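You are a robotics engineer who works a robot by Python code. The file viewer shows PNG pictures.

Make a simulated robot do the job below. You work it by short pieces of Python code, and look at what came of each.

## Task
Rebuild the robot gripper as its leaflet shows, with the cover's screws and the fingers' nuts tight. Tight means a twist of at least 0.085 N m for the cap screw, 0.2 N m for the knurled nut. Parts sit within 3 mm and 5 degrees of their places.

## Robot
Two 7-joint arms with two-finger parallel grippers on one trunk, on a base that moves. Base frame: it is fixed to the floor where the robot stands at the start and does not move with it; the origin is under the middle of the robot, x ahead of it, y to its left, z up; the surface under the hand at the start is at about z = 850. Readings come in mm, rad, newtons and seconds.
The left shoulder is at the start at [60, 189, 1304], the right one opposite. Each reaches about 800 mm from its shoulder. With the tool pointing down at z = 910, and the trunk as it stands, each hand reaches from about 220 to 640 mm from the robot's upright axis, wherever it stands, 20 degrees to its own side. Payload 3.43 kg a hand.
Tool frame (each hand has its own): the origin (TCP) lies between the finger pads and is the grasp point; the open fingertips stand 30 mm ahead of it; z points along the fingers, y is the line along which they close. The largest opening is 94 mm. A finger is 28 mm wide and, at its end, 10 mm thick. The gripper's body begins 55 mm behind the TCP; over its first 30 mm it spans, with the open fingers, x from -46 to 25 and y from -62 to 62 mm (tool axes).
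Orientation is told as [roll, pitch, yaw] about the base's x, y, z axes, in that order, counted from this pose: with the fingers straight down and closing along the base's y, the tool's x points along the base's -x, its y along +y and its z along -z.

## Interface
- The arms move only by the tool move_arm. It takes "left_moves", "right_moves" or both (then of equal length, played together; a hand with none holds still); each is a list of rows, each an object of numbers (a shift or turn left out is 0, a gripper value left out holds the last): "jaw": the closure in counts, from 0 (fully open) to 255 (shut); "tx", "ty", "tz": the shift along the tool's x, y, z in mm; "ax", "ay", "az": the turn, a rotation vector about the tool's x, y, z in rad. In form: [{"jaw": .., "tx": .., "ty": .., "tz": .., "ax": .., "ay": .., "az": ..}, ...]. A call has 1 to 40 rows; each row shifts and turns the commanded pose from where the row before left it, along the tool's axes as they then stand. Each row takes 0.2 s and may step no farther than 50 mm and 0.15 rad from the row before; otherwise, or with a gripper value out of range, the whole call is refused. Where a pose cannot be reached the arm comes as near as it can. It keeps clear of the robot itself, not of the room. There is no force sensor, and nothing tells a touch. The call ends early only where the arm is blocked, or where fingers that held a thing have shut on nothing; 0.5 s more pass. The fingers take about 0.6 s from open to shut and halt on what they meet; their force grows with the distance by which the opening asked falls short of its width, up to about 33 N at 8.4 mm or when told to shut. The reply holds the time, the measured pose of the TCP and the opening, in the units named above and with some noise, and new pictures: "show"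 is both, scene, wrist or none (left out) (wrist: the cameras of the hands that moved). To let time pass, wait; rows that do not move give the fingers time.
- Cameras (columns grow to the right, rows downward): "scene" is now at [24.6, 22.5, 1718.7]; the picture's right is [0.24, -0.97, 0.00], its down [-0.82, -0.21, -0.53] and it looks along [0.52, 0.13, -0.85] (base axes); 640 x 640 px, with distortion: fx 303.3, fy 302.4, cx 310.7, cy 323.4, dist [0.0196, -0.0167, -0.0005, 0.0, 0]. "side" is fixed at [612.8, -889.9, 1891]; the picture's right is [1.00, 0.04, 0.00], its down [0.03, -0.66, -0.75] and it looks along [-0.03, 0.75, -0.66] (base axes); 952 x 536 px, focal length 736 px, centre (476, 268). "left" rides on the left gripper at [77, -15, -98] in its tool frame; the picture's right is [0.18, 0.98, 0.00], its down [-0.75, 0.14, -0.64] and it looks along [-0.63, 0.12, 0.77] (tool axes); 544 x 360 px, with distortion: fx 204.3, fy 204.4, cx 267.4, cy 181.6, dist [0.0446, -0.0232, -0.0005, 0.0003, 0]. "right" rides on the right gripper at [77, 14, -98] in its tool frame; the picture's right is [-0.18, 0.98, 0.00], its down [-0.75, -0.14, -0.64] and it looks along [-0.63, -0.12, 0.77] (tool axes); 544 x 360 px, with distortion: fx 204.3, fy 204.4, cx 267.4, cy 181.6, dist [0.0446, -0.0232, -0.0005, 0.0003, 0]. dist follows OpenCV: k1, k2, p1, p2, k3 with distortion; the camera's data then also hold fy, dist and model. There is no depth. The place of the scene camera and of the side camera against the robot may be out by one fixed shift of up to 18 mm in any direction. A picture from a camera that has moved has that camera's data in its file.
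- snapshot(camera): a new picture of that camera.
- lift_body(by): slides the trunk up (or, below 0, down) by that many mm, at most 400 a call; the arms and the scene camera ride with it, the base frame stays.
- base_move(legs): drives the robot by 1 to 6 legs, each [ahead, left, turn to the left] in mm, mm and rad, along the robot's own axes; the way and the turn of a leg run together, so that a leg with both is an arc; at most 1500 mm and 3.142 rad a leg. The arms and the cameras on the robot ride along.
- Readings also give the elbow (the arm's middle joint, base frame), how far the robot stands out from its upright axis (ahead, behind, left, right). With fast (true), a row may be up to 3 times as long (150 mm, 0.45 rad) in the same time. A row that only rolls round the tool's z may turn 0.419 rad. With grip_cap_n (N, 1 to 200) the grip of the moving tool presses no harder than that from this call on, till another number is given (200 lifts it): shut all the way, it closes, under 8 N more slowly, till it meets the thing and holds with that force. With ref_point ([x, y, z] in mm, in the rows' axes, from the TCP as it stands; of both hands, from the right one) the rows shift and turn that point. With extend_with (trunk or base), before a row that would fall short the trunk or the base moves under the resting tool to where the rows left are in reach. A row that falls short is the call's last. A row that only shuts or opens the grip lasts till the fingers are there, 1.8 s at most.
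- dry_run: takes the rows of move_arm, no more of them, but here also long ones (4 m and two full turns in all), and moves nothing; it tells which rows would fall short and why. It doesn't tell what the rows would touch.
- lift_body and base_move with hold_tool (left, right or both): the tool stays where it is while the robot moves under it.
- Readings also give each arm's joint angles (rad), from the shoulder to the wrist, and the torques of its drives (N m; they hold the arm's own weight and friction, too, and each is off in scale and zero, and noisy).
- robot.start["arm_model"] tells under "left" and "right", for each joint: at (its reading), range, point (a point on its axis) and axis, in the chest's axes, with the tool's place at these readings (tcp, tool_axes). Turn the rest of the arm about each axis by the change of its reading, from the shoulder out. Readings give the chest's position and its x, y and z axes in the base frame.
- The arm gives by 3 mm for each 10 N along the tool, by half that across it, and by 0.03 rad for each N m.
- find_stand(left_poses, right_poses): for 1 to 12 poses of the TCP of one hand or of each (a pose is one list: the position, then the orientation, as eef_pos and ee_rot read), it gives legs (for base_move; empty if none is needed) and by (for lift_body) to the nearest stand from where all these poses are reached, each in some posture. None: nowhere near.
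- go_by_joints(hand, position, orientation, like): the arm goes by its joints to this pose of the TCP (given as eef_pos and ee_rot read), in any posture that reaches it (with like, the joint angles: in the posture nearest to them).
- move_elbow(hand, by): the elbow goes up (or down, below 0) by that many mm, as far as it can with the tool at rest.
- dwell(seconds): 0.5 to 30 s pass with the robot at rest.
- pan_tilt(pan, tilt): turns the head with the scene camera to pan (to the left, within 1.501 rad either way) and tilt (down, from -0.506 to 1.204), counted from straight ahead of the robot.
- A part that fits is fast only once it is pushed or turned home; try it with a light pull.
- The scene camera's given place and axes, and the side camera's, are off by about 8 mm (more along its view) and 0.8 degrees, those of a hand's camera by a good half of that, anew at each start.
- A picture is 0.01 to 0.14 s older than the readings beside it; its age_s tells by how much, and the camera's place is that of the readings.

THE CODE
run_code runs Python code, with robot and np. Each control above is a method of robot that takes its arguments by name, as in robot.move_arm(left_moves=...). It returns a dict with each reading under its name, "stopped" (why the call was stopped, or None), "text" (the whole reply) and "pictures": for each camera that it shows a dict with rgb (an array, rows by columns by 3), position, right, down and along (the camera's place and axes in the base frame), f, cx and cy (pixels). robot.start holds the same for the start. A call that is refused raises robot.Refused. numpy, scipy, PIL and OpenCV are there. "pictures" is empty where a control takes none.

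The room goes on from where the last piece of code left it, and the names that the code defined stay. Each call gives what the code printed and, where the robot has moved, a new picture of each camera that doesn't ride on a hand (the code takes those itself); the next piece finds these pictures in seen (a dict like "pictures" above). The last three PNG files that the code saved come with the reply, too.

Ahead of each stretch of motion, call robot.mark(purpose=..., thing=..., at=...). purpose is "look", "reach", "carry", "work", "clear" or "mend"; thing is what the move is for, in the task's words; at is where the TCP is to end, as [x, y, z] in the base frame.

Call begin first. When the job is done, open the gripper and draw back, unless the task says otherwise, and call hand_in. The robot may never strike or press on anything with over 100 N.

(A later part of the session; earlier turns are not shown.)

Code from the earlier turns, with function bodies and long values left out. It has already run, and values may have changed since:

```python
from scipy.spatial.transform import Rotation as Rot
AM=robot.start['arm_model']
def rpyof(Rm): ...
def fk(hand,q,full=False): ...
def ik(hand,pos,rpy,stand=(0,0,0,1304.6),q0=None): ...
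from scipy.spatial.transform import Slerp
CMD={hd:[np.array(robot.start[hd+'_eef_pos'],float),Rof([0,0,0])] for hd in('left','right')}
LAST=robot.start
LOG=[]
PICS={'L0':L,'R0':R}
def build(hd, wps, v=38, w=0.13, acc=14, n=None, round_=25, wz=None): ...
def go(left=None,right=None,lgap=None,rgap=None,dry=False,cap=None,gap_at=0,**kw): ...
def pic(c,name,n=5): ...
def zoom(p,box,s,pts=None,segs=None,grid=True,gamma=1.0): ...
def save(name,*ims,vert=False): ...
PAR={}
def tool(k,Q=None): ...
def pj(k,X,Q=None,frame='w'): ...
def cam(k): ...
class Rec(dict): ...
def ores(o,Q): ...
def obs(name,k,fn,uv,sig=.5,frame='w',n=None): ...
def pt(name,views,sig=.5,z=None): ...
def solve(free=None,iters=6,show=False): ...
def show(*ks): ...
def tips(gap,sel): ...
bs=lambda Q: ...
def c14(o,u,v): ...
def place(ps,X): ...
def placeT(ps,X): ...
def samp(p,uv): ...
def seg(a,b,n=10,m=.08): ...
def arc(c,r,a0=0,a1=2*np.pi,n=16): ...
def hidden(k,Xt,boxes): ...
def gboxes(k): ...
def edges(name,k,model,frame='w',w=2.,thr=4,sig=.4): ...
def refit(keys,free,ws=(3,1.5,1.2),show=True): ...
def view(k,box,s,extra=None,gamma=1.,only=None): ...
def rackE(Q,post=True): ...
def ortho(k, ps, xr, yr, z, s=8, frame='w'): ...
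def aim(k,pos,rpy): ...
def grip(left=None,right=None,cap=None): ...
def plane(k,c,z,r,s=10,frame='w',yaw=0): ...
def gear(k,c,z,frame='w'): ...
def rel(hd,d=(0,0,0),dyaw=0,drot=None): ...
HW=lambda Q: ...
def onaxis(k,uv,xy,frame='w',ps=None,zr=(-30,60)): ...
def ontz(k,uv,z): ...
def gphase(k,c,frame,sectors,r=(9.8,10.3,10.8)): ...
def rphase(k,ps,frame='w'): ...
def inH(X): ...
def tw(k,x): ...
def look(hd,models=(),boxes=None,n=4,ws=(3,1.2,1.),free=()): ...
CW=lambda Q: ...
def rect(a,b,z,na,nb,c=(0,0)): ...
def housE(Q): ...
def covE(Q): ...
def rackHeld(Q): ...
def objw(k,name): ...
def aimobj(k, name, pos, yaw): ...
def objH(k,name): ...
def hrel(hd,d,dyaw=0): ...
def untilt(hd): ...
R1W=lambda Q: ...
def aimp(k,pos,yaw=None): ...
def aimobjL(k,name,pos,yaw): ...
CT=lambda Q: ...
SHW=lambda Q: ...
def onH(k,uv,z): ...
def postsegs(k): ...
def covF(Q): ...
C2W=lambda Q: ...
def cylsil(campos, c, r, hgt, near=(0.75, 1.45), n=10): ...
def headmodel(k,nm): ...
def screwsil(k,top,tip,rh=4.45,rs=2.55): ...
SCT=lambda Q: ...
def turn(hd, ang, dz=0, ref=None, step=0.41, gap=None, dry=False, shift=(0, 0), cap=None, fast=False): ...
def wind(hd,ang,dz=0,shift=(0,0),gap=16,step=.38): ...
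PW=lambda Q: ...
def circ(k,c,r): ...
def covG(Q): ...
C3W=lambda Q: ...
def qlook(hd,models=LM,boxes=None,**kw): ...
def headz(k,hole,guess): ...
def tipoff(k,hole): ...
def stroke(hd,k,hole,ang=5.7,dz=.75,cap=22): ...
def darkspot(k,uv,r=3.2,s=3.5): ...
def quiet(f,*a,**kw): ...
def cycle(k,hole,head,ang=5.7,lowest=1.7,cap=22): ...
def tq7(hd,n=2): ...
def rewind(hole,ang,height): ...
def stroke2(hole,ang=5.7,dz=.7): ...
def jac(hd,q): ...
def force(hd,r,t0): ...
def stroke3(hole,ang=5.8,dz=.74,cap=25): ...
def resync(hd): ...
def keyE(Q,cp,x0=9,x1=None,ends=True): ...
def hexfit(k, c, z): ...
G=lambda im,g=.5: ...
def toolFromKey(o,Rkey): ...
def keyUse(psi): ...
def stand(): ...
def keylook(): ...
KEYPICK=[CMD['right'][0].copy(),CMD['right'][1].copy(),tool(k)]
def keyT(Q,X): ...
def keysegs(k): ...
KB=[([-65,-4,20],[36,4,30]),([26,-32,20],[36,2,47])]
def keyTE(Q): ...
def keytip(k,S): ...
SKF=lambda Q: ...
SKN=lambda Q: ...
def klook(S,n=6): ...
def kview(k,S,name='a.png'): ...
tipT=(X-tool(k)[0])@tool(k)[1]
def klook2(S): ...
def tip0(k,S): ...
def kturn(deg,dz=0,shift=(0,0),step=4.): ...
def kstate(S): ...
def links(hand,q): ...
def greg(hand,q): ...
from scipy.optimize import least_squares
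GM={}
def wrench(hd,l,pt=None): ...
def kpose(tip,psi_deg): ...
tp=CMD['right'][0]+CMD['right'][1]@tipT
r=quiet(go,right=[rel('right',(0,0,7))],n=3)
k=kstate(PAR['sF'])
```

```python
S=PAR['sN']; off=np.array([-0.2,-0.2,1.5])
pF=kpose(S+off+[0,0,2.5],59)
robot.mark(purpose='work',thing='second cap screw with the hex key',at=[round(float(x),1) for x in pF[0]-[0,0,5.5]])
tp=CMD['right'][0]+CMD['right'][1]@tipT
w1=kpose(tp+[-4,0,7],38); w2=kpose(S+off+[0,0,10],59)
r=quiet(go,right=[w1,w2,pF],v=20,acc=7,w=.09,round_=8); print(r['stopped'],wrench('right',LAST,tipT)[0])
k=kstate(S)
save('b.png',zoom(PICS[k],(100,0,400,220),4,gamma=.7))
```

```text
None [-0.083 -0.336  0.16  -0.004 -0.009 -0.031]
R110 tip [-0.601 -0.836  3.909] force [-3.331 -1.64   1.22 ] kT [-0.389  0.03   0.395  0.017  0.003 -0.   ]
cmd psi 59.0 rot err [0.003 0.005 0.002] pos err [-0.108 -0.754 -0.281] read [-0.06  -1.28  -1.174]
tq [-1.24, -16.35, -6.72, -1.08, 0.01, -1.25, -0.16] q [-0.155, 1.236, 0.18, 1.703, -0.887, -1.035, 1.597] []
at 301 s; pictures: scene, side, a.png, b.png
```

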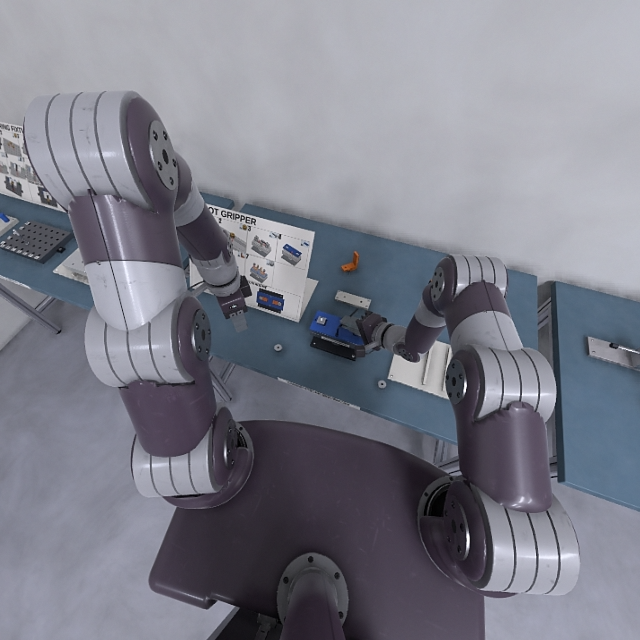

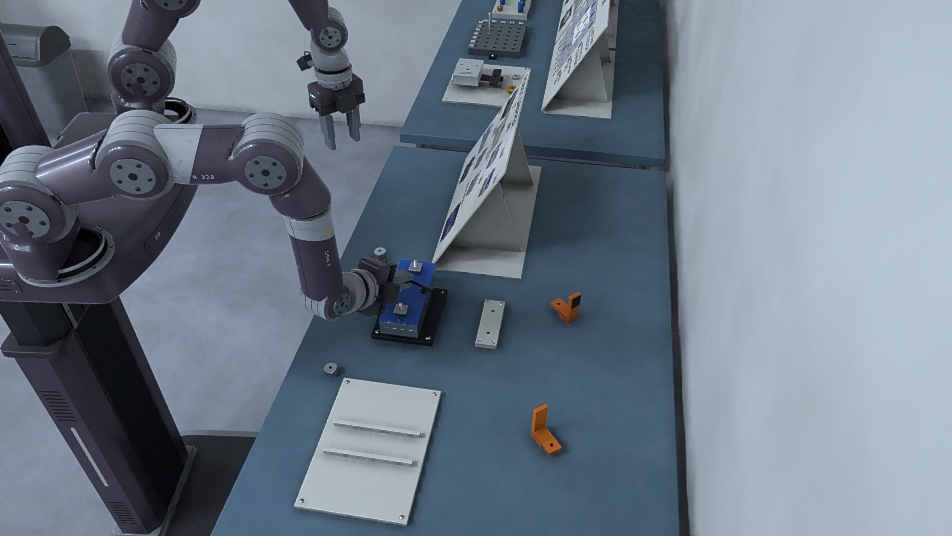

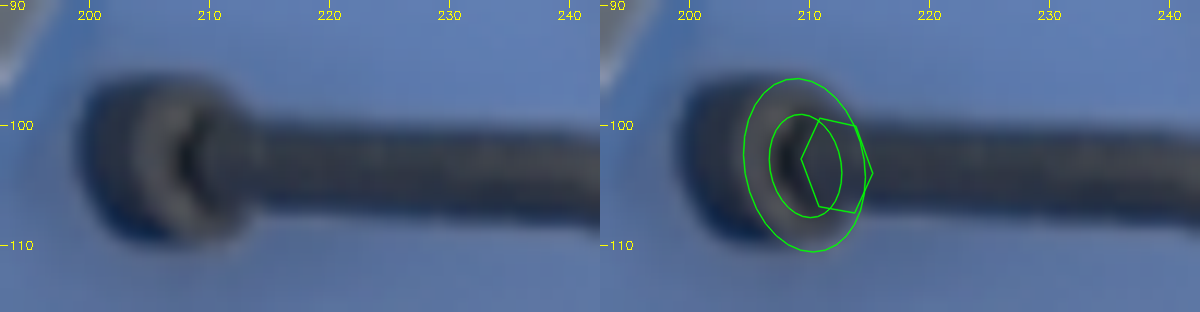

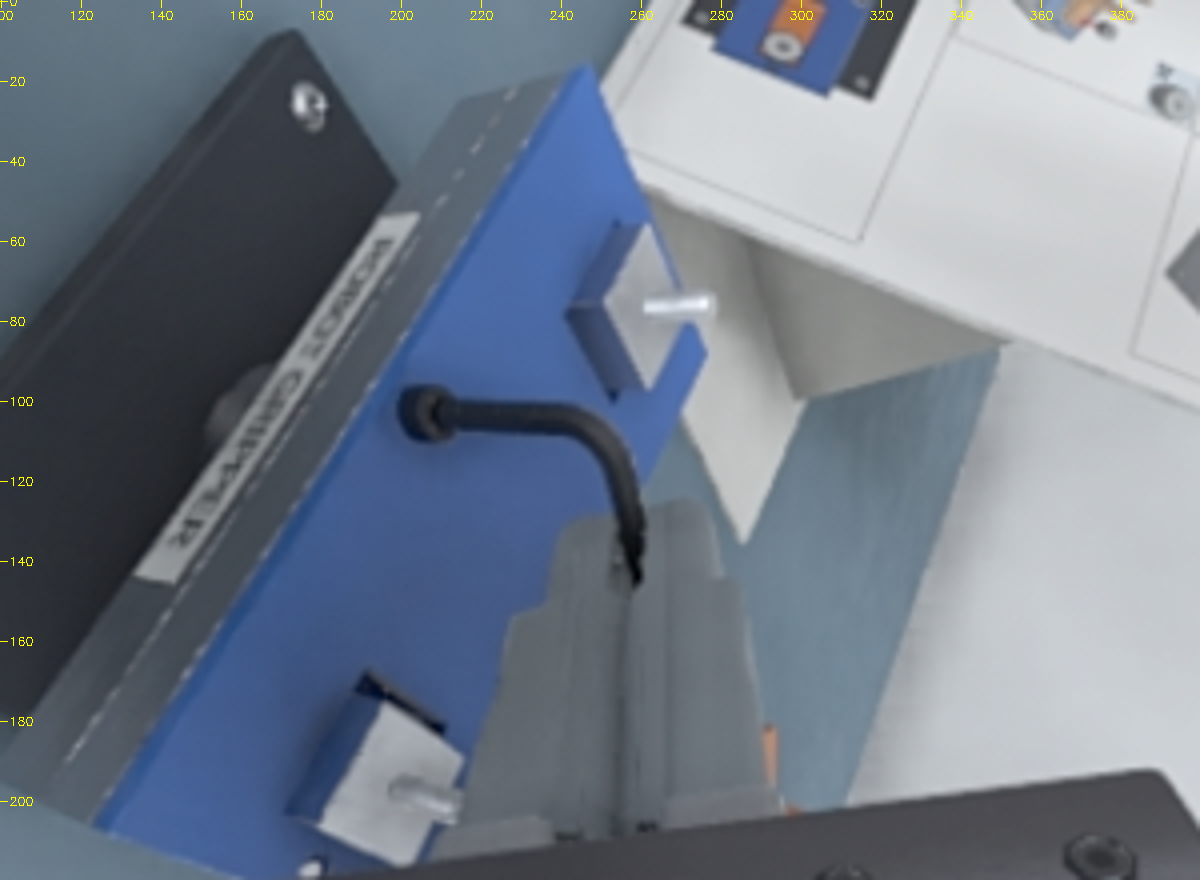

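```python
r=quiet(go,right=[rel('right',(0.7,0.8,-2.8)),rel('right',(0.7,0.8,-4.6))],n=4,round_=.5); print(wrench('right',LAST,tipT)[0])
k=kstate(S); print(tip0(k,S))
```

```text
[ 0.163  1.046 -0.962 -0.002 -0.007 -0.075]
R111 tip [ 1.298  0.957 -0.059] force [-1.931 -0.001 -1.352] kT [-0.424  0.029  0.399  0.018  0.    -0.   ]
cmd psi 59.0 rot err [0.002 0.005 0.002] pos err [1.072 0.307 0.409] read [-1.56  -0.38   1.326]
tq [-1.62, -15.36, -6.97, -1.08, -0.01, -1.22, -0.12] q [-0.161, 1.251, 0.176, 1.686, -0.885, -1.03, 1.602] []
[1.252 0.923]
at 302 s; pictures: scene, side, a.png
```

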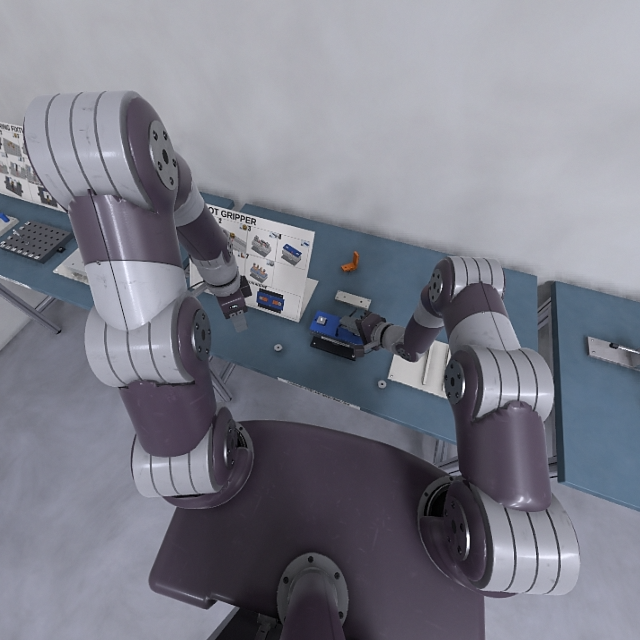

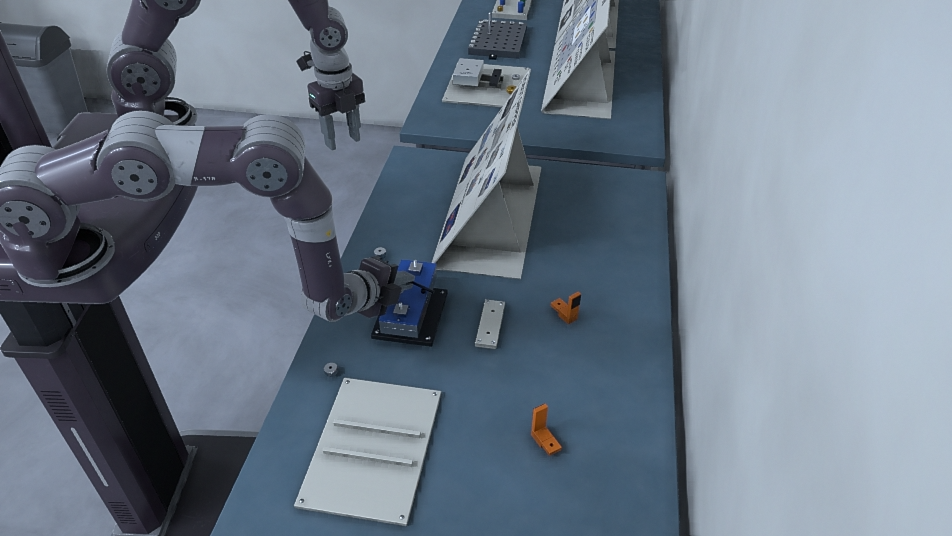

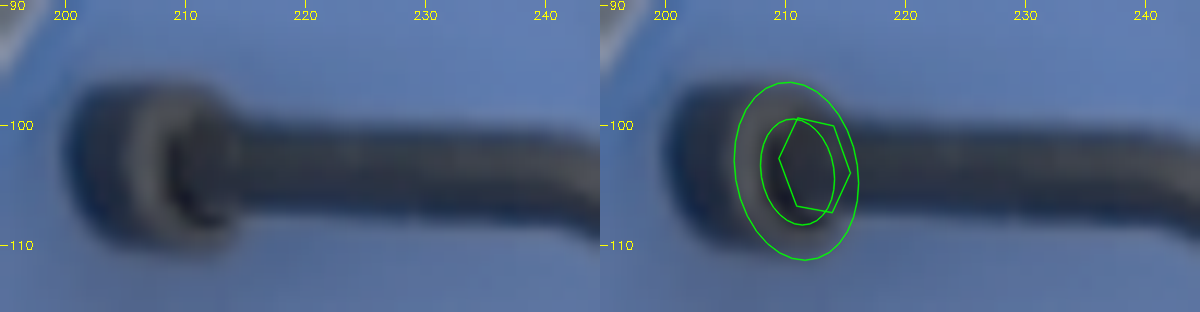

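```python
r=quiet(go,right=[rel('right',(-1.5,-1.2,-0.3))],n=5); print(wrench('right',LAST,tipT)[0])
k=kstate(S); print(tip0(k,S))
```

```text
[-1.524  0.872 -3.195  0.008  0.02   0.011]
R112 tip [ 0.301  0.59  -0.543] force [-2.273 -0.218 -5.399] kT [-0.551  0.032  0.398  0.018 -0.001  0.   ]
cmd psi 59.0 rot err [ 0.005  0.003 -0.   ] pos err [1.422 0.97  0.147] read [0.54  1.82  0.326]
tq [-1.46, -13.2, -5.62, -0.47, -0.53, -0.57, -0.06] q [-0.159, 1.25, 0.182, 1.689, -0.88, -1.037, 1.593] []
[-0.126  0.275]
at 304 s; pictures: scene, side, a.png
```

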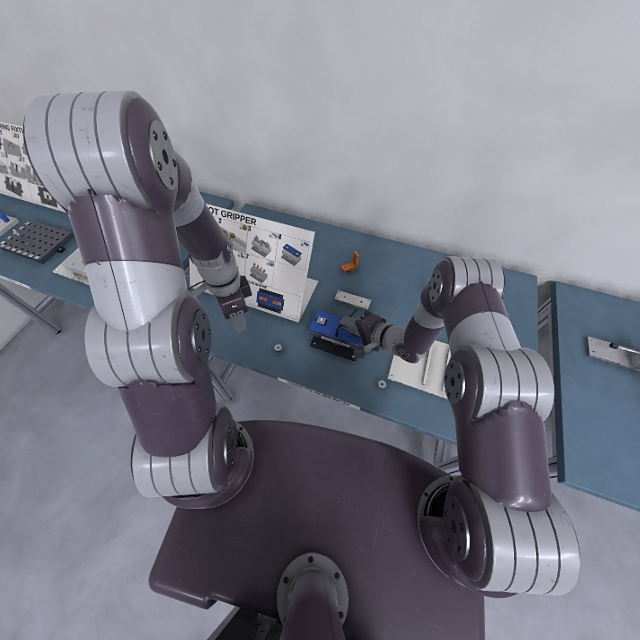

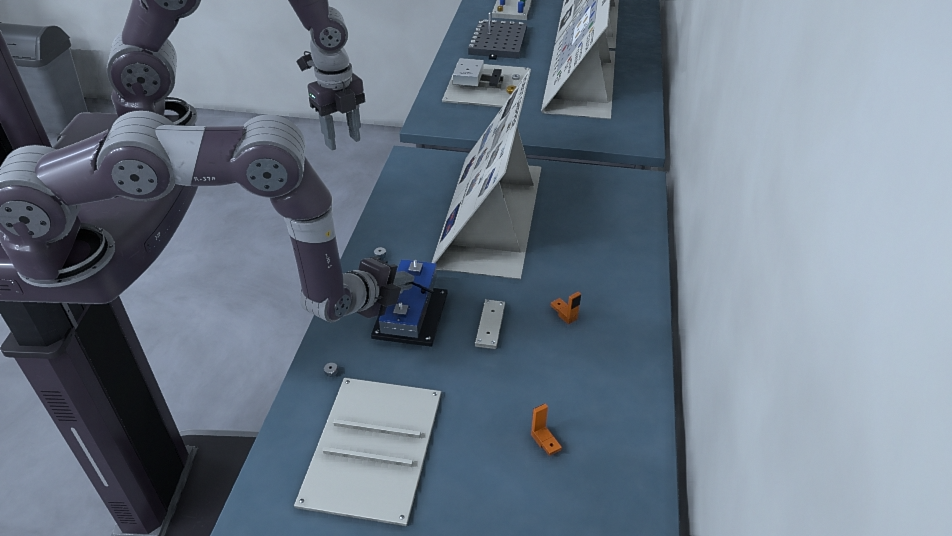

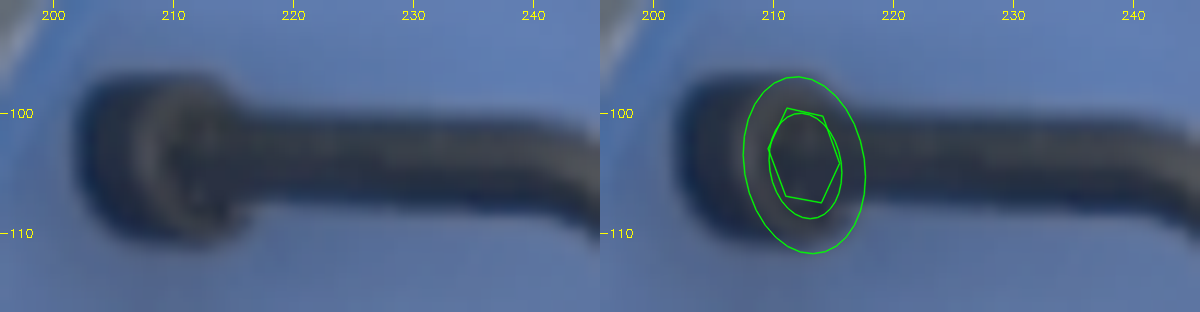

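```python
r=quiet(go,right=[rel('right',(0.8,-0.9,0))],n=4); print(wrench('right',LAST,tipT)[0])
k=kstate(S); print(tip0(k,S))
```

```text
[-2.121 -2.206 -1.113 -0.003  0.011  0.031]
R113 tip [ 0.005 -0.174 -0.255] force [-4.763 -3.19  -0.76 ] kT [-0.405  0.031  0.402  0.019 -0.002 -0.   ]
cmd psi 59.0 rot err [ 0.006  0.004 -0.001] pos err [0.35  1.045 0.38 ] read [-0.46   0.82   0.026]
tq [-0.81, -14.75, -5.73, -0.08, -0.37, -0.54, -0.15] q [-0.157, 1.25, 0.182, 1.689, -0.881, -1.038, 1.595] []
[-0.196 -0.322]
at 305 s; pictures: scene, side, a.png
```

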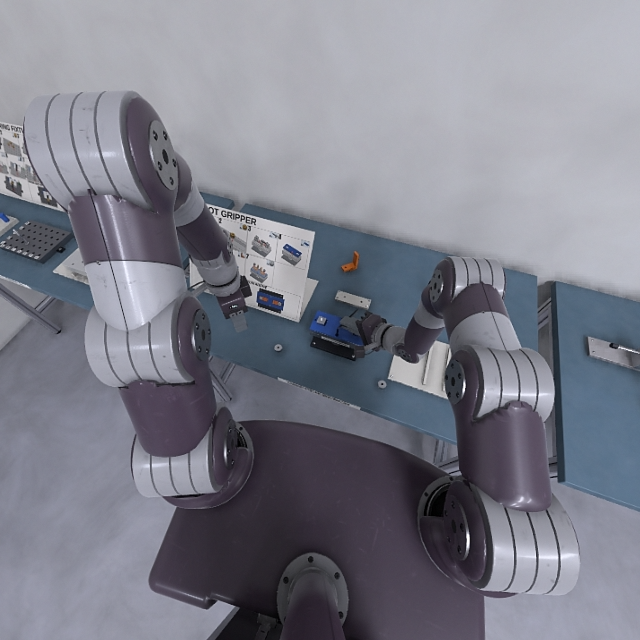

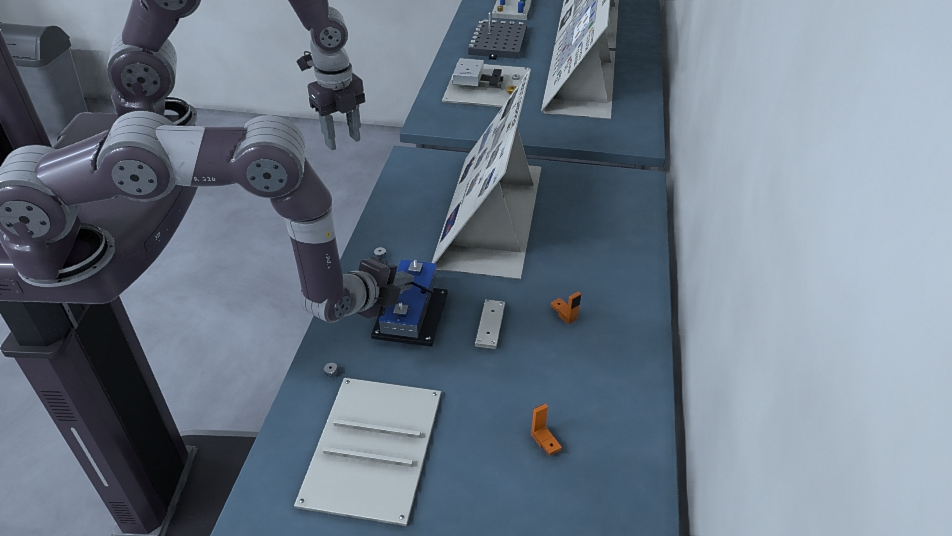

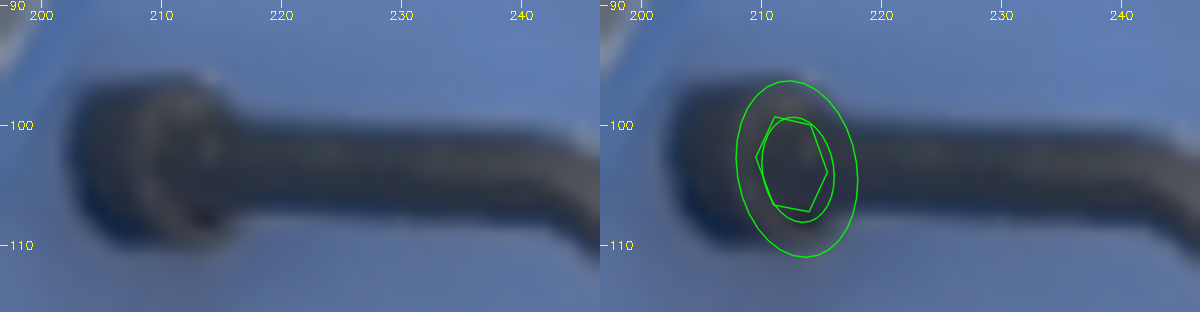

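```python
r=quiet(go,right=[rel('right',(0.8,0.6,-2.0))],n=3); print(wrench('right',LAST,tipT)[0])
k=kstate(S); print(tip0(k,S))
```

```text
[-0.12  -2.458  0.015 -0.005  0.    -0.072]
R114 tip [ 0.456 -0.211 -3.179] force [-2.701 -3.47   0.392] kT [-0.35   0.035  0.407  0.019 -0.005 -0.   ]
cmd psi 59.0 rot err [0.005 0.006 0.001] pos err [ 0.18   0.495 -0.537] read [-0.36   0.12  -1.174]
tq [-0.29, -15.86, -7.01, -0.84, 0.17, -0.9, -0.16] q [-0.155, 1.26, 0.18, 1.679, -0.887, -1.033, 1.6] []
[-2.026 -2.054]
at 305 s; pictures: scene, side, a.png
```

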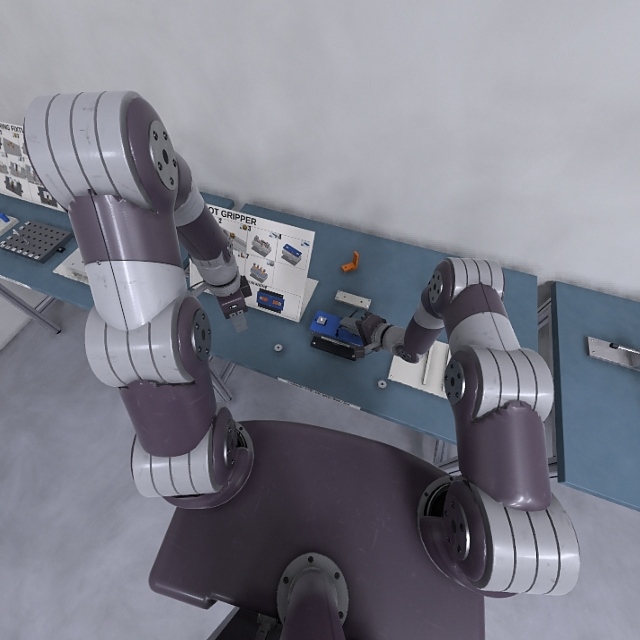

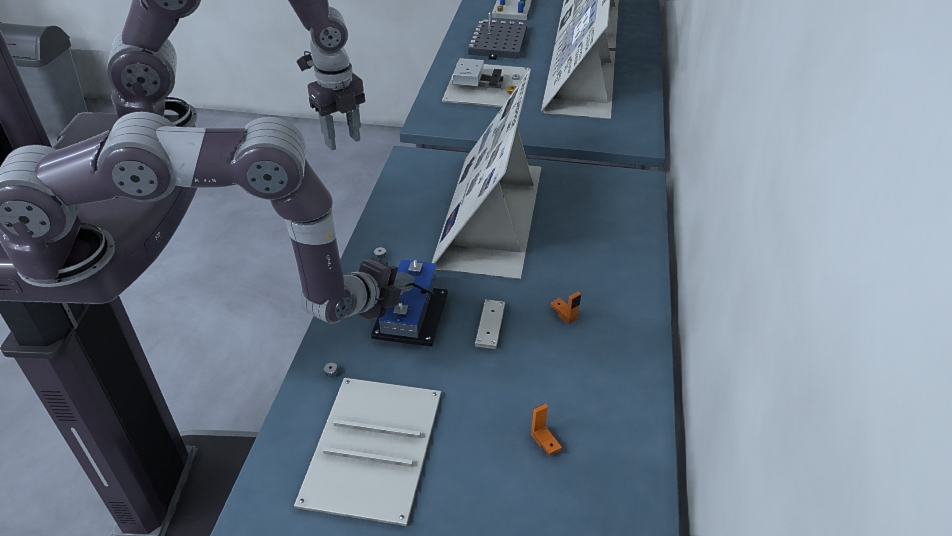

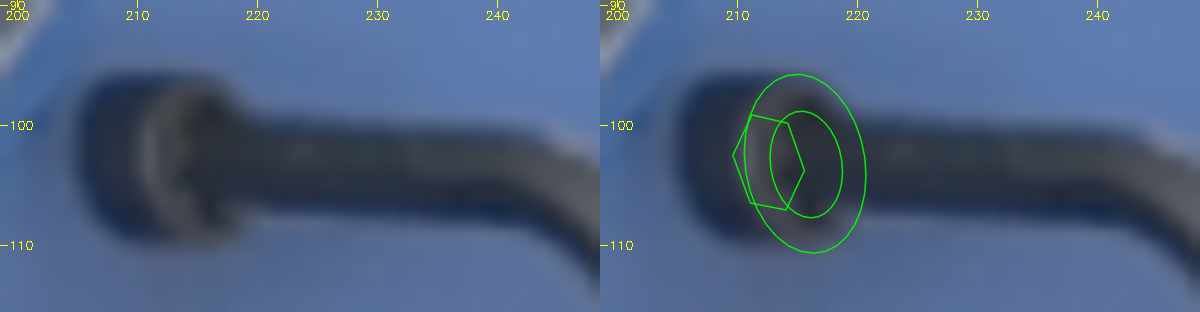

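```python
r=quiet(kturn,18,-0.8,(0.4,0.3)); print(r['stopped'],wrench('right',LAST,tipT)[0])
k=kstate(S)
```

```text
None [-0.057 -0.865  1.615  0.014  0.01  -0.655]
R115 tip [ 0.224 -0.802 -2.789] force [-0.66  -4.252 -1.34 ] kT [-0.265 -0.035  0.401  0.02   0.001  0.   ]
cmd psi 41.0 rot err [-0.003 -0.007  0.014] pos err [-0.59   0.005  1.064] read [-1.511  0.752  0.426]
tq [0.59, -15.08, -7.13, -1.13, 0.49, -1.52, 0.28] q [-0.284, 1.203, 0.276, 1.792, -0.414, -1.169, 1.504] []
at 307 s; pictures: scene, side, a.png
```

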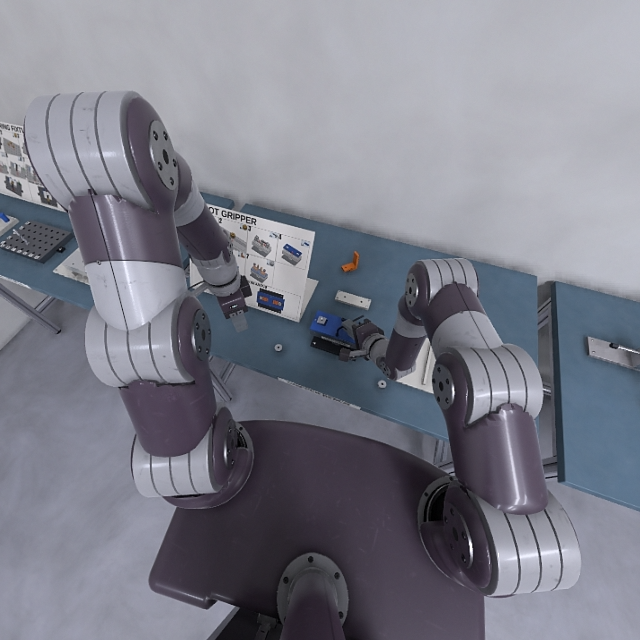

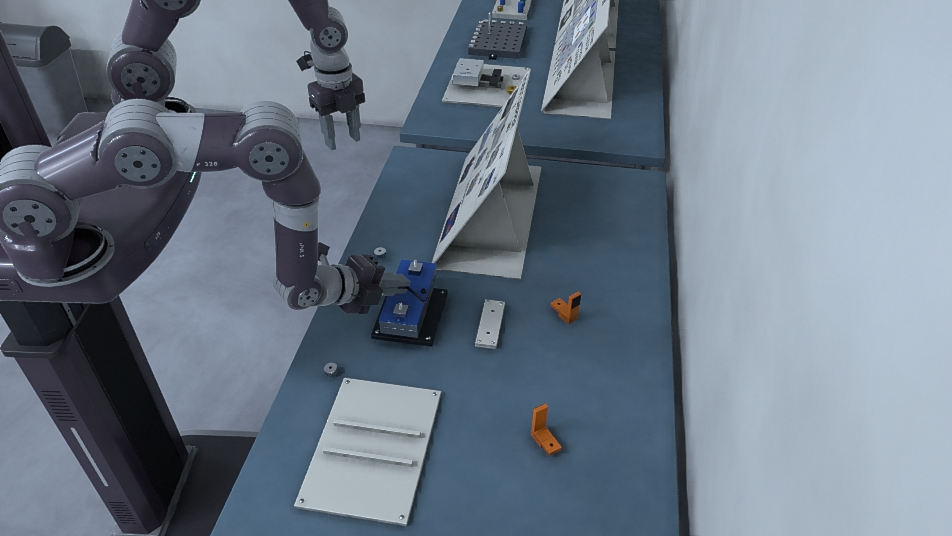

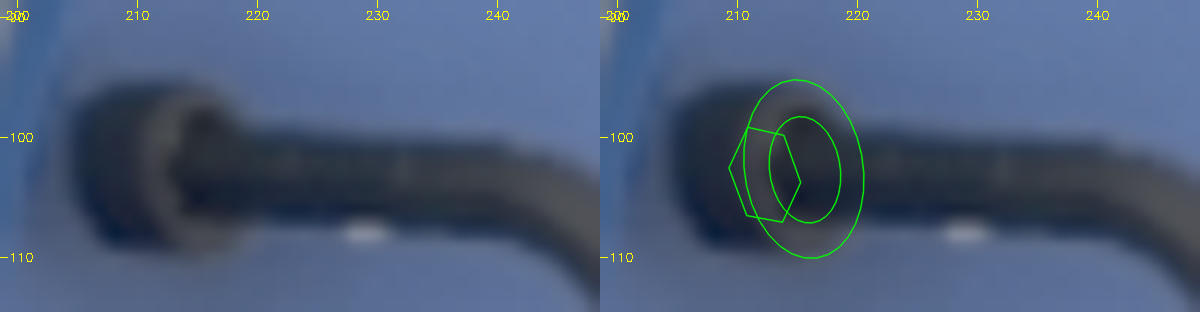

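```python
r=quiet(kturn,-3.5,0,(0,0)); print(wrench('right',LAST,tipT)[0])
robot.mark(purpose='carry',thing='hex key back to its rails',at=[round(float(x),1) for x in KEYPICK[0]])
slk=Slerp([0,1],Rot.from_matrix([KEYPICK[1],CMD['right'][1]]))
wpk=[rel('right',(0,0,22)),((400,20,1020),slk(.85).as_matrix()),((345,-140,985),slk(.3).as_matrix()),(KEYPICK[0]+[0,0,35],KEYPICK[1]),(KEYPICK[0]+[0,0,6],KEYPICK[1])]
go(right=wpk,w=.14,acc=9,dry=True)
q=np.array(LAST['right_joint angles'])
for p,Rm in build('right',wpk,w=.14,acc=9):
    out=ik('right',p,rpyof(Rm),stand(),q); q=out[0] if isinstance(out,tuple) else out; print(p.round(0),(p+Rm@tipT).round(0),np.round(q,2))
print([ (l['t'],l['right_joint angles']) for l in LOG if 272<l['t']<287])
```

```text
[ 0.559 -2.061  1.309 -0.01  -0.004 -0.006]
23 every row is in reach
[415.  85. 975.] [408. 122. 929.] [-0.25  1.19  0.26  1.79 -0.49 -1.13  1.52]
[414.  82. 988.] [407. 118. 943.] [-0.24  1.14  0.26  1.83 -0.51 -1.12  1.51]
[410.  66. 997.] [403.  98. 949.] [-0.19  1.09  0.26  1.88 -0.59 -1.08  1.43]
[ 405.   43. 1009.] [397.  71. 957.] [-0.12  1.03  0.26  1.93 -0.69 -1.02  1.33]
[ 400.   21. 1018.] [391.  43. 964.] [-0.05  0.98  0.25  1.97 -0.78 -0.95  1.23]
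[ 394.    4. 1016.] [385.  19. 961.] [-0.01  0.95  0.25  1.98 -0.85 -0.88  1.13]
[ 389.  -12. 1013.] [381.  -3. 956.] [ 0.03  0.94  0.25  1.98 -0.9  -0.82  1.02]
[ 384.  -28. 1010.] [376. -25. 951.] [ 0.06  0.92  0.25  1.99 -0.94 -0.76  0.9 ]
[ 378.  -44. 1006.] [373. -47. 948.] [ 0.09  0.9   0.26  1.99 -0.97 -0.7   0.78]
[ 373.  -60. 1003.] [370. -69. 945.] [ 0.11  0.88  0.27  1.99 -0.98 -0.64  0.65]
[367. -75. 999.] [367. -90. 942.] [ 0.14  0.86  0.29  1.99 -0.97 -0.59  0.5 ]
[362. -91. 996.] [ 365. -111.  941.] [ 0.16  0.84  0.32  1.99 -0.94 -0.54  0.33]
[ 356. -107.  992.] [ 364. -132.  939.] [ 0.18  0.81  0.36  1.98 -0.88 -0.5   0.13]
[ 351. -123.  989.] [ 362. -152.  939.] [ 0.19  0.78  0.42  1.96 -0.79 -0.47 -0.09]
[ 346. -138.  984.] [ 362. -170.  938.] [ 0.21  0.74  0.49  1.94 -0.68 -0.45 -0.33]
[ 342. -147.  975.] [ 363. -182.  933.] [ 0.21  0.72  0.57  1.9  -0.53 -0.46 -0.59]
[ 339. -154.  965.] [ 364. -191.  926.] [ 0.2   0.72  0.63  1.86 -0.38 -0.49 -0.85]
[ 336. -162.  954.] [ 366. -199.  920.] [ 0.2   0.74  0.68  1.84 -0.25 -0.54 -1.09]
[ 334. -169.  943.] [ 367. -207.  914.] [ 0.19  0.76  0.72  1.81 -0.15 -0.61 -1.3 ]
[ 331. -176.  933.] [ 369. -213.  909.] [ 0.2   0.79  0.75  1.79 -0.08 -0.68 -1.48]
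[ 329. -180.  922.] [ 370. -217.  901.] [ 0.2   0.83  0.77  1.76 -0.04 -0.74 -1.59]
[ 329. -181.  906.] [ 370. -217.  885.] [ 0.2   0.89  0.77  1.71 -0.05 -0.75 -1.59]
[ 329. -181.  898.] [ 370. -217.  876.] [ 0.2   0.92  0.77  1.68 -0.05 -0.76 -1.59]
[(273.2, [-0.475, 0.745, 0.794, 1.107, -0.002, 0.494, 2.628]), (274.8, [-0.323, 0.581, 0.885, 1.276, 0.012, 0.394, 1.918]), (278.9, [0.197, 0.602, 0.998, 1.712, -0.047, -0.698, -1.59]), (280.5, [0.188, 0.815, 0.99, 1.513, -0.042, -0.702, -1.588]), (281.2, [0.194, 0.813, 0.988, 1.515, -0.051, -0.696, -1.581]), (286.1, [-0.133, 1.286, 0.065, 1.595, -0.962, -0.925, 1.761])]
at 308 s; pictures: scene, side
```

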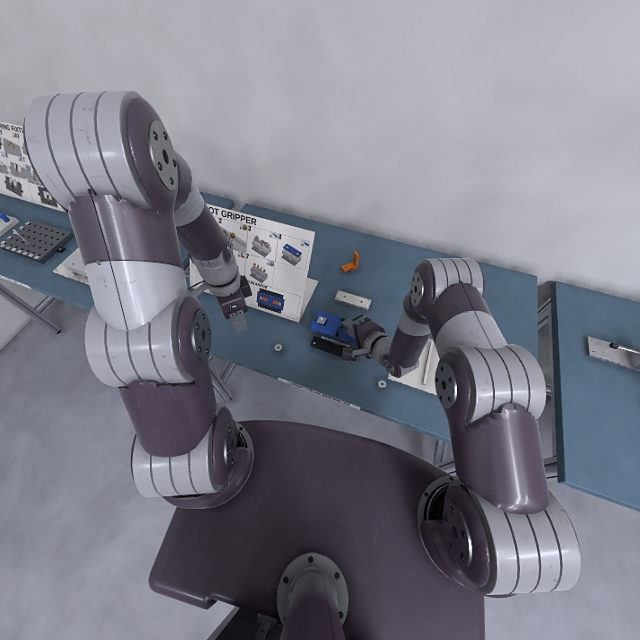

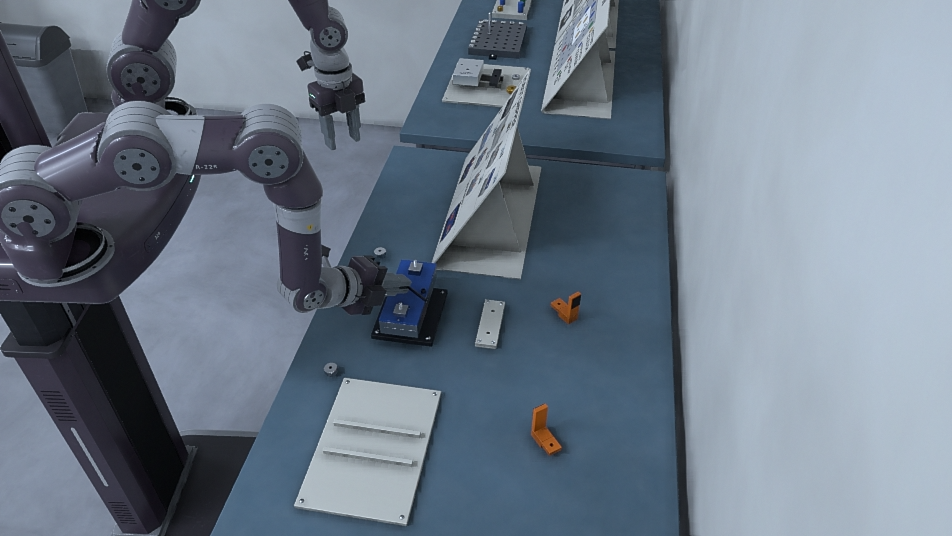

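```python
r=go(right=wpk,w=.14,acc=9); print(wrench('right',LAST,tipT)[0])
p=robot.snapshot(camera='right')
pp=p['pictures']['right']
save('a.png',zoom(pp,(100,0,440,240),4,gamma=.8))
print([k for k in PICS if k.startswith('R')][-32:])
```

```text
t313.4 right [328.0, -179.5, 897.7] [-0.52, 0.0, 1.436] gap 4.1 cmd [ 328.9 -180.8  897.6] [-0.522 -0.002  1.439] q [0.182, 0.967, 0.686, 1.752, -0.031, -0.787, -1.587] tq [-0.92, -12.85, -5.29, -0.07, -0.11, -0.71, -0.16]
[ 0.769 -0.526 -1.057  0.002  0.002  0.039]
['R84', 'R85', 'R86', 'R87', 'R88', 'R89', 'R90', 'R91', 'R92', 'R93', 'R94', 'R95', 'R96', 'R97', 'R98', 'R99', 'R100', 'R101', 'R102', 'R103', 'R104', 'R105', 'R106', 'R107', 'R108', 'R109', 'R110', 'R111', 'R112', 'R113', 'R114', 'R115']
at 313 s; pictures: scene, side, a.png
```

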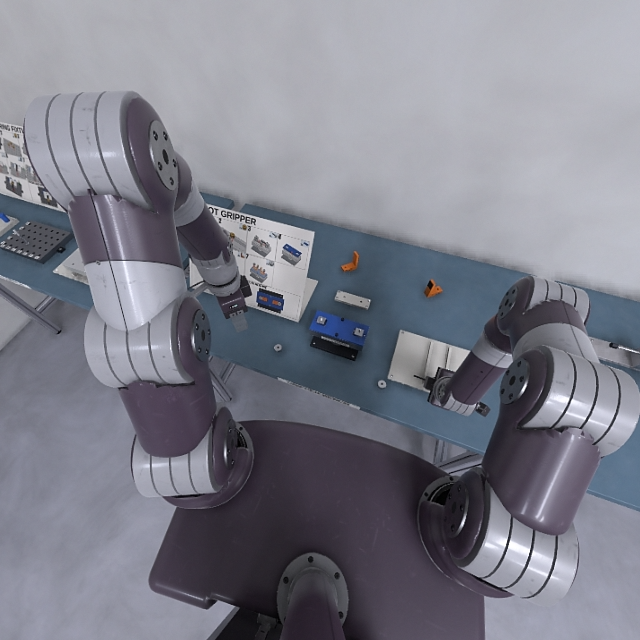

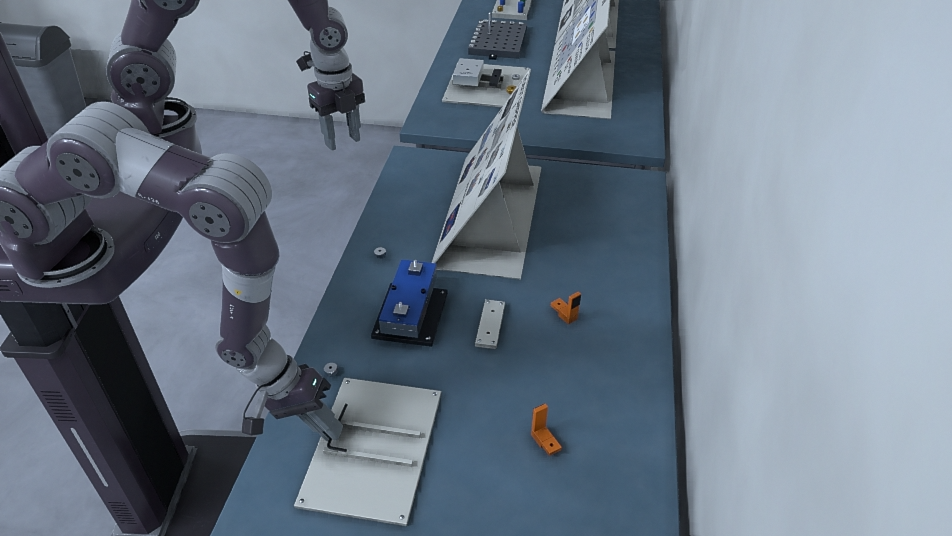

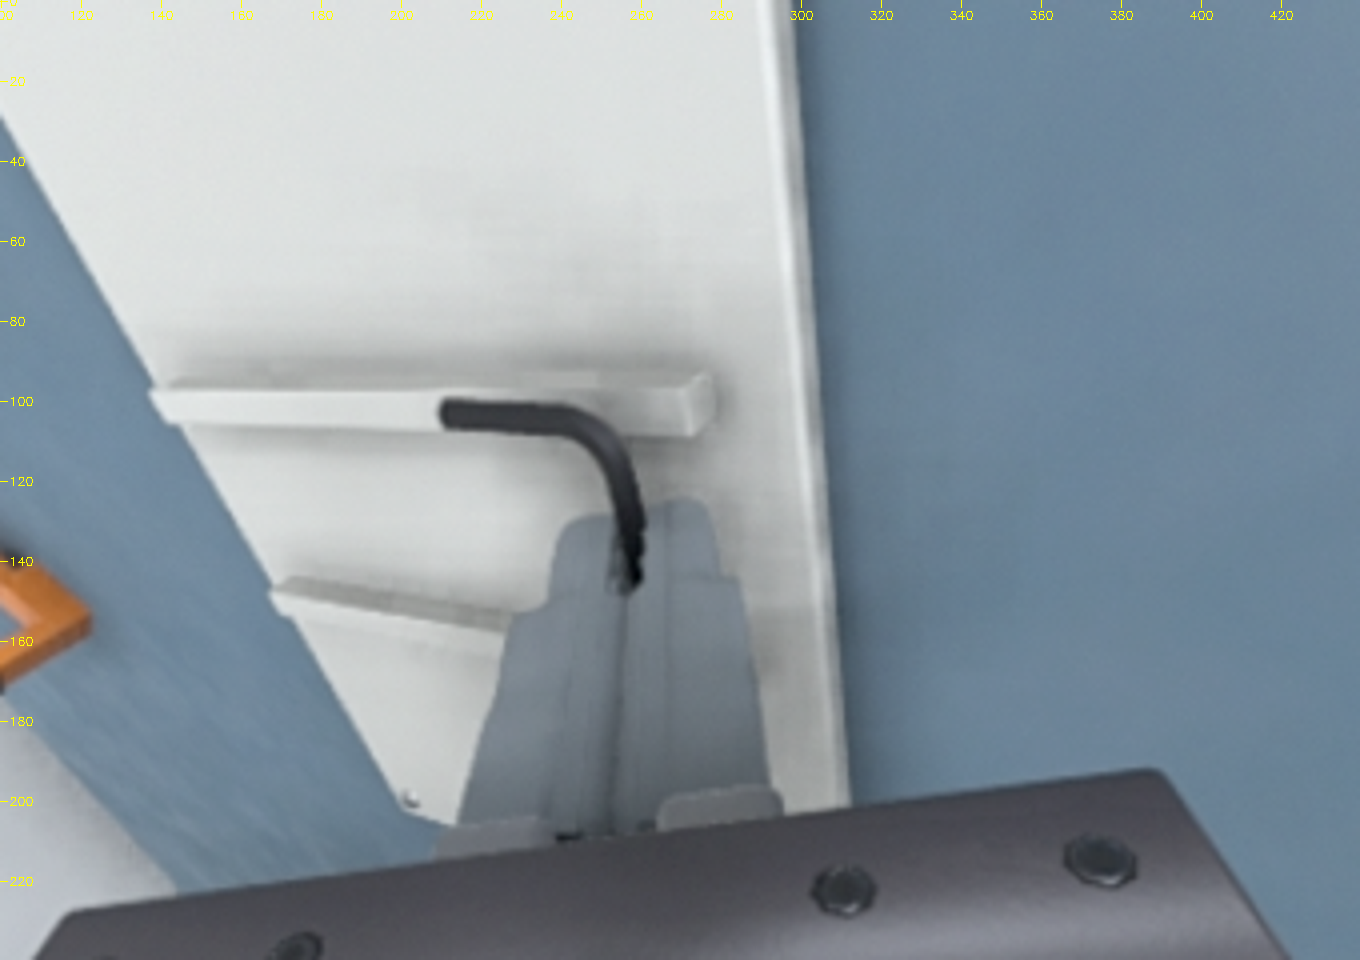

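```python
for k in ['R88','R89','R90','R91','R92','R93']: print(k,PICS[k]['read']['t'],PICS[k]['cmd'][0],PICS[k]['read']['right_finger_gap'],PICS[k]['read']['right_eef_pos'])
kk=[k for k in ['R88','R89','R90','R91','R92','R93'] if abs(PICS[k]['read']['t']-281.2)<.1]
k=qlook('right',(),KB)
kp=kk[0] if kk else 'R92'
save('a.png',zoom(PICS[kp],(190,70,300,130),7,gamma=1.3),zoom(PICS[k],(190,70,300,130),7,gamma=1.3))
print(tool(k),tool(kp))
```

```text
R88 267.0 [407.735 123.554 949.012] 8.9 [406.5, 122.3, 950.8]
R89 269.1 [359.988  75.886 958.994] 19.7 [358.9, 74.8, 961.5]
R90 273.2 [362.7  76.4 960.8] 19.7 [362.7, 76.4, 960.8]
R91 278.9 [ 315.692 -180.117  945.123] 12.6 [314.7, -180.0, 945.1]
R92 280.5 [ 328.866 -180.771  891.61 ] 12.6 [329.8, -179.6, 892.8]
R93 281.2 [ 328.866 -180.771  891.61 ] 4.3 [329.8, -179.9, 893.0]
(array([ 327.848, -179.373,  897.974]), array([[-0.134, -0.86 ,  0.493],
       [-0.991,  0.116, -0.066],
       [-0.001, -0.497, -0.867]])) (array([ 329.912, -181.035,  893.061]), array([[-0.129, -0.86 ,  0.494],
       [-0.992,  0.114, -0.062],
       [-0.003, -0.498, -0.867]]))
at 313 s; pictures: a.png
```

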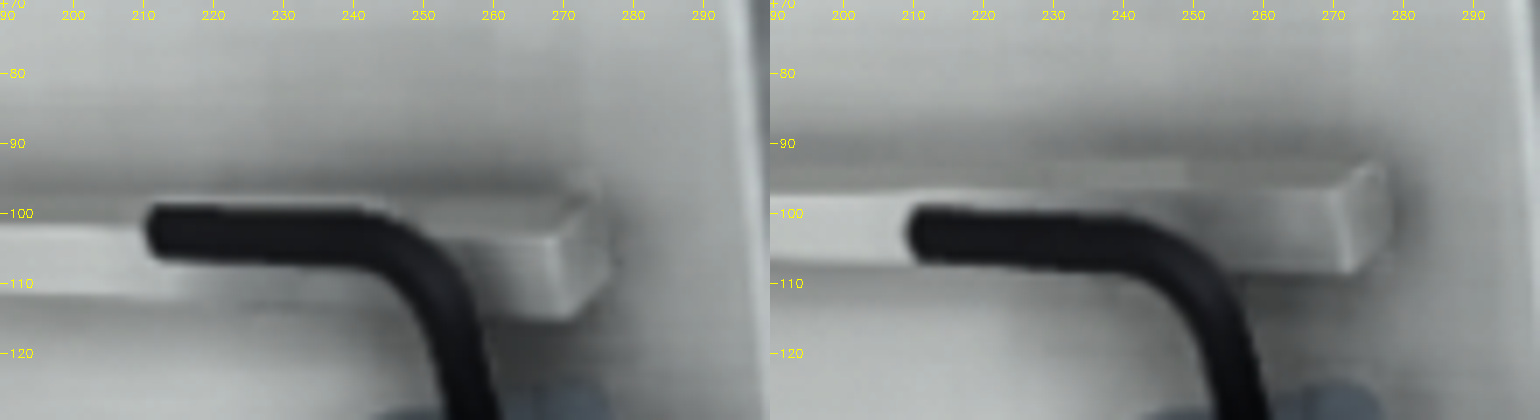

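```python
r=go(right=[rel('right',(1.5,0.5,-5.0))],n=3); print(wrench('right',LAST,np.array([0,0,25.]))[0])
k=qlook('right',(),KB)
save('a.png',zoom(PICS[kp],(190,70,300,170),7,gamma=1.3),zoom(PICS[k],(190,70,300,170),7,gamma=1.3))
```

```text
t314.1 right [331.5, -178.5, 894.4] [-0.522, -0.002, 1.436] gap 4.1 cmd [ 330.4 -180.3  892.6] [-0.522 -0.002  1.439] q [0.182, 0.981, 0.684, 1.738, -0.033, -0.785, -1.583] tq [-0.93, -11.79, -5.19, -0.21, -0.18, -0.45, -0.16]
[ 1.827 -0.204 -5.005  0.005  0.006  0.041]
at 314 s; pictures: scene, side, a.png
```

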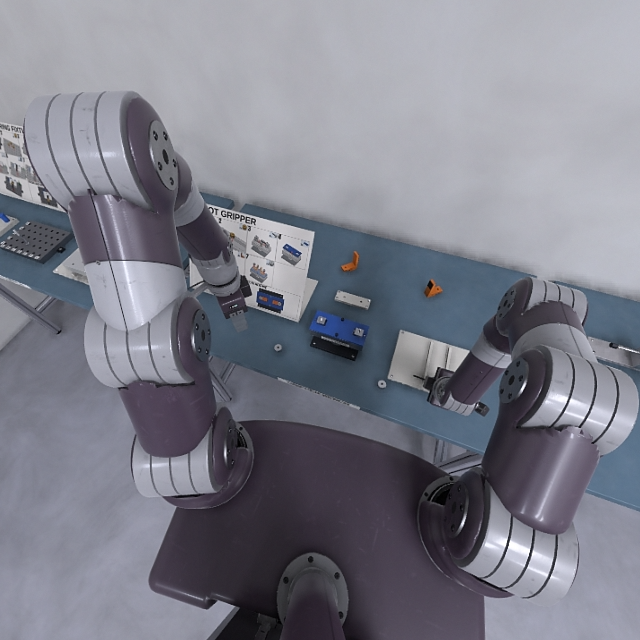

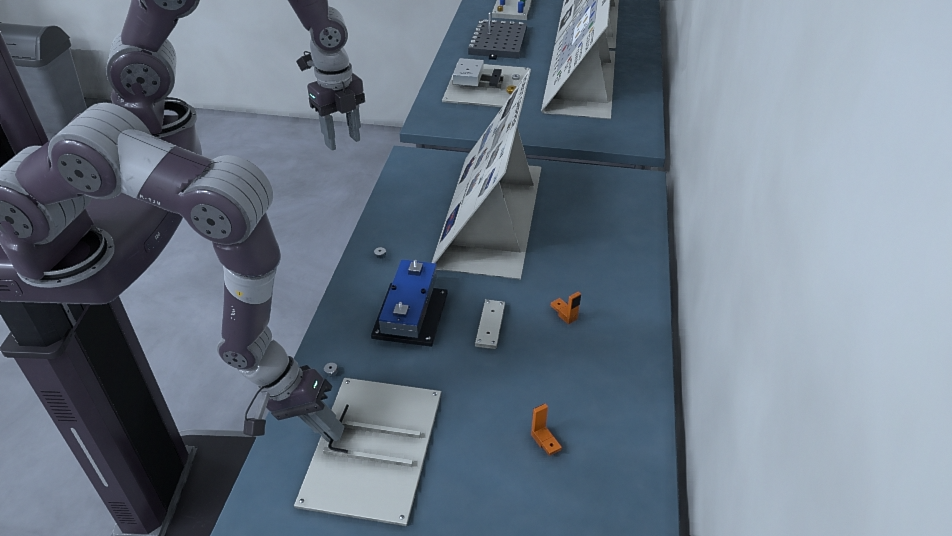

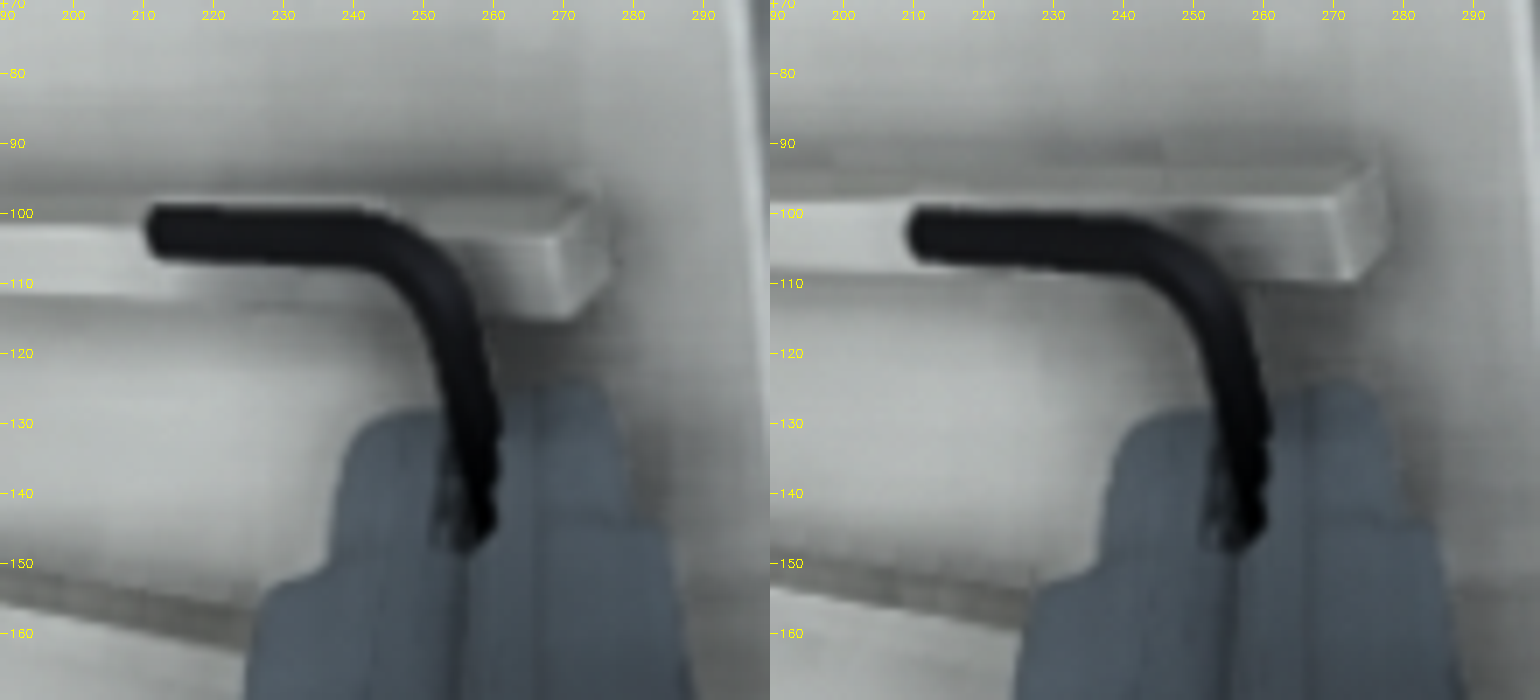

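```python
pb=CMD['right'][0]-CMD['right'][1][:,2]*35; pb2=pb+[0,0,70]
robot.mark(purpose='clear',thing='hex key',at=[round(float(x),1) for x in pb2])
r=quiet(grip,right=13)
r=go(right=[(pb,None),(pb2,None)])
k=qlook('right',(),KB); print(k)
sd=pic('side','SD9',8); sc=pic('scene','SC9',8)
save('a.png',zoom(PICS[k],(0,0,544,240),3))
save('b.png',zoom(sd,(540,280,600,335),14,gamma=.8),zoom(sd,(515,400,575,462),14,gamma=.8))
save('c.png',zoom(sc,(330,240,370,280),20,gamma=.8),zoom(sc,(412,268,452,308),20,gamma=.8))
```

```text
t316.4 right [313.8, -178.2, 991.2] [-0.522, -0.002, 1.436] gap 13.4 cmd [ 313.  -178.   992.9] [-0.522 -0.002  1.439] q [0.192, 0.625, 0.672, 2.047, -0.044, -0.724, -1.583] tq [-1.38, -10.87, -5.89, -0.09, -0.01, -0.67, -0.11]
R118
at 316 s; pictures: scene, side, a.png, b.png, c.png
```

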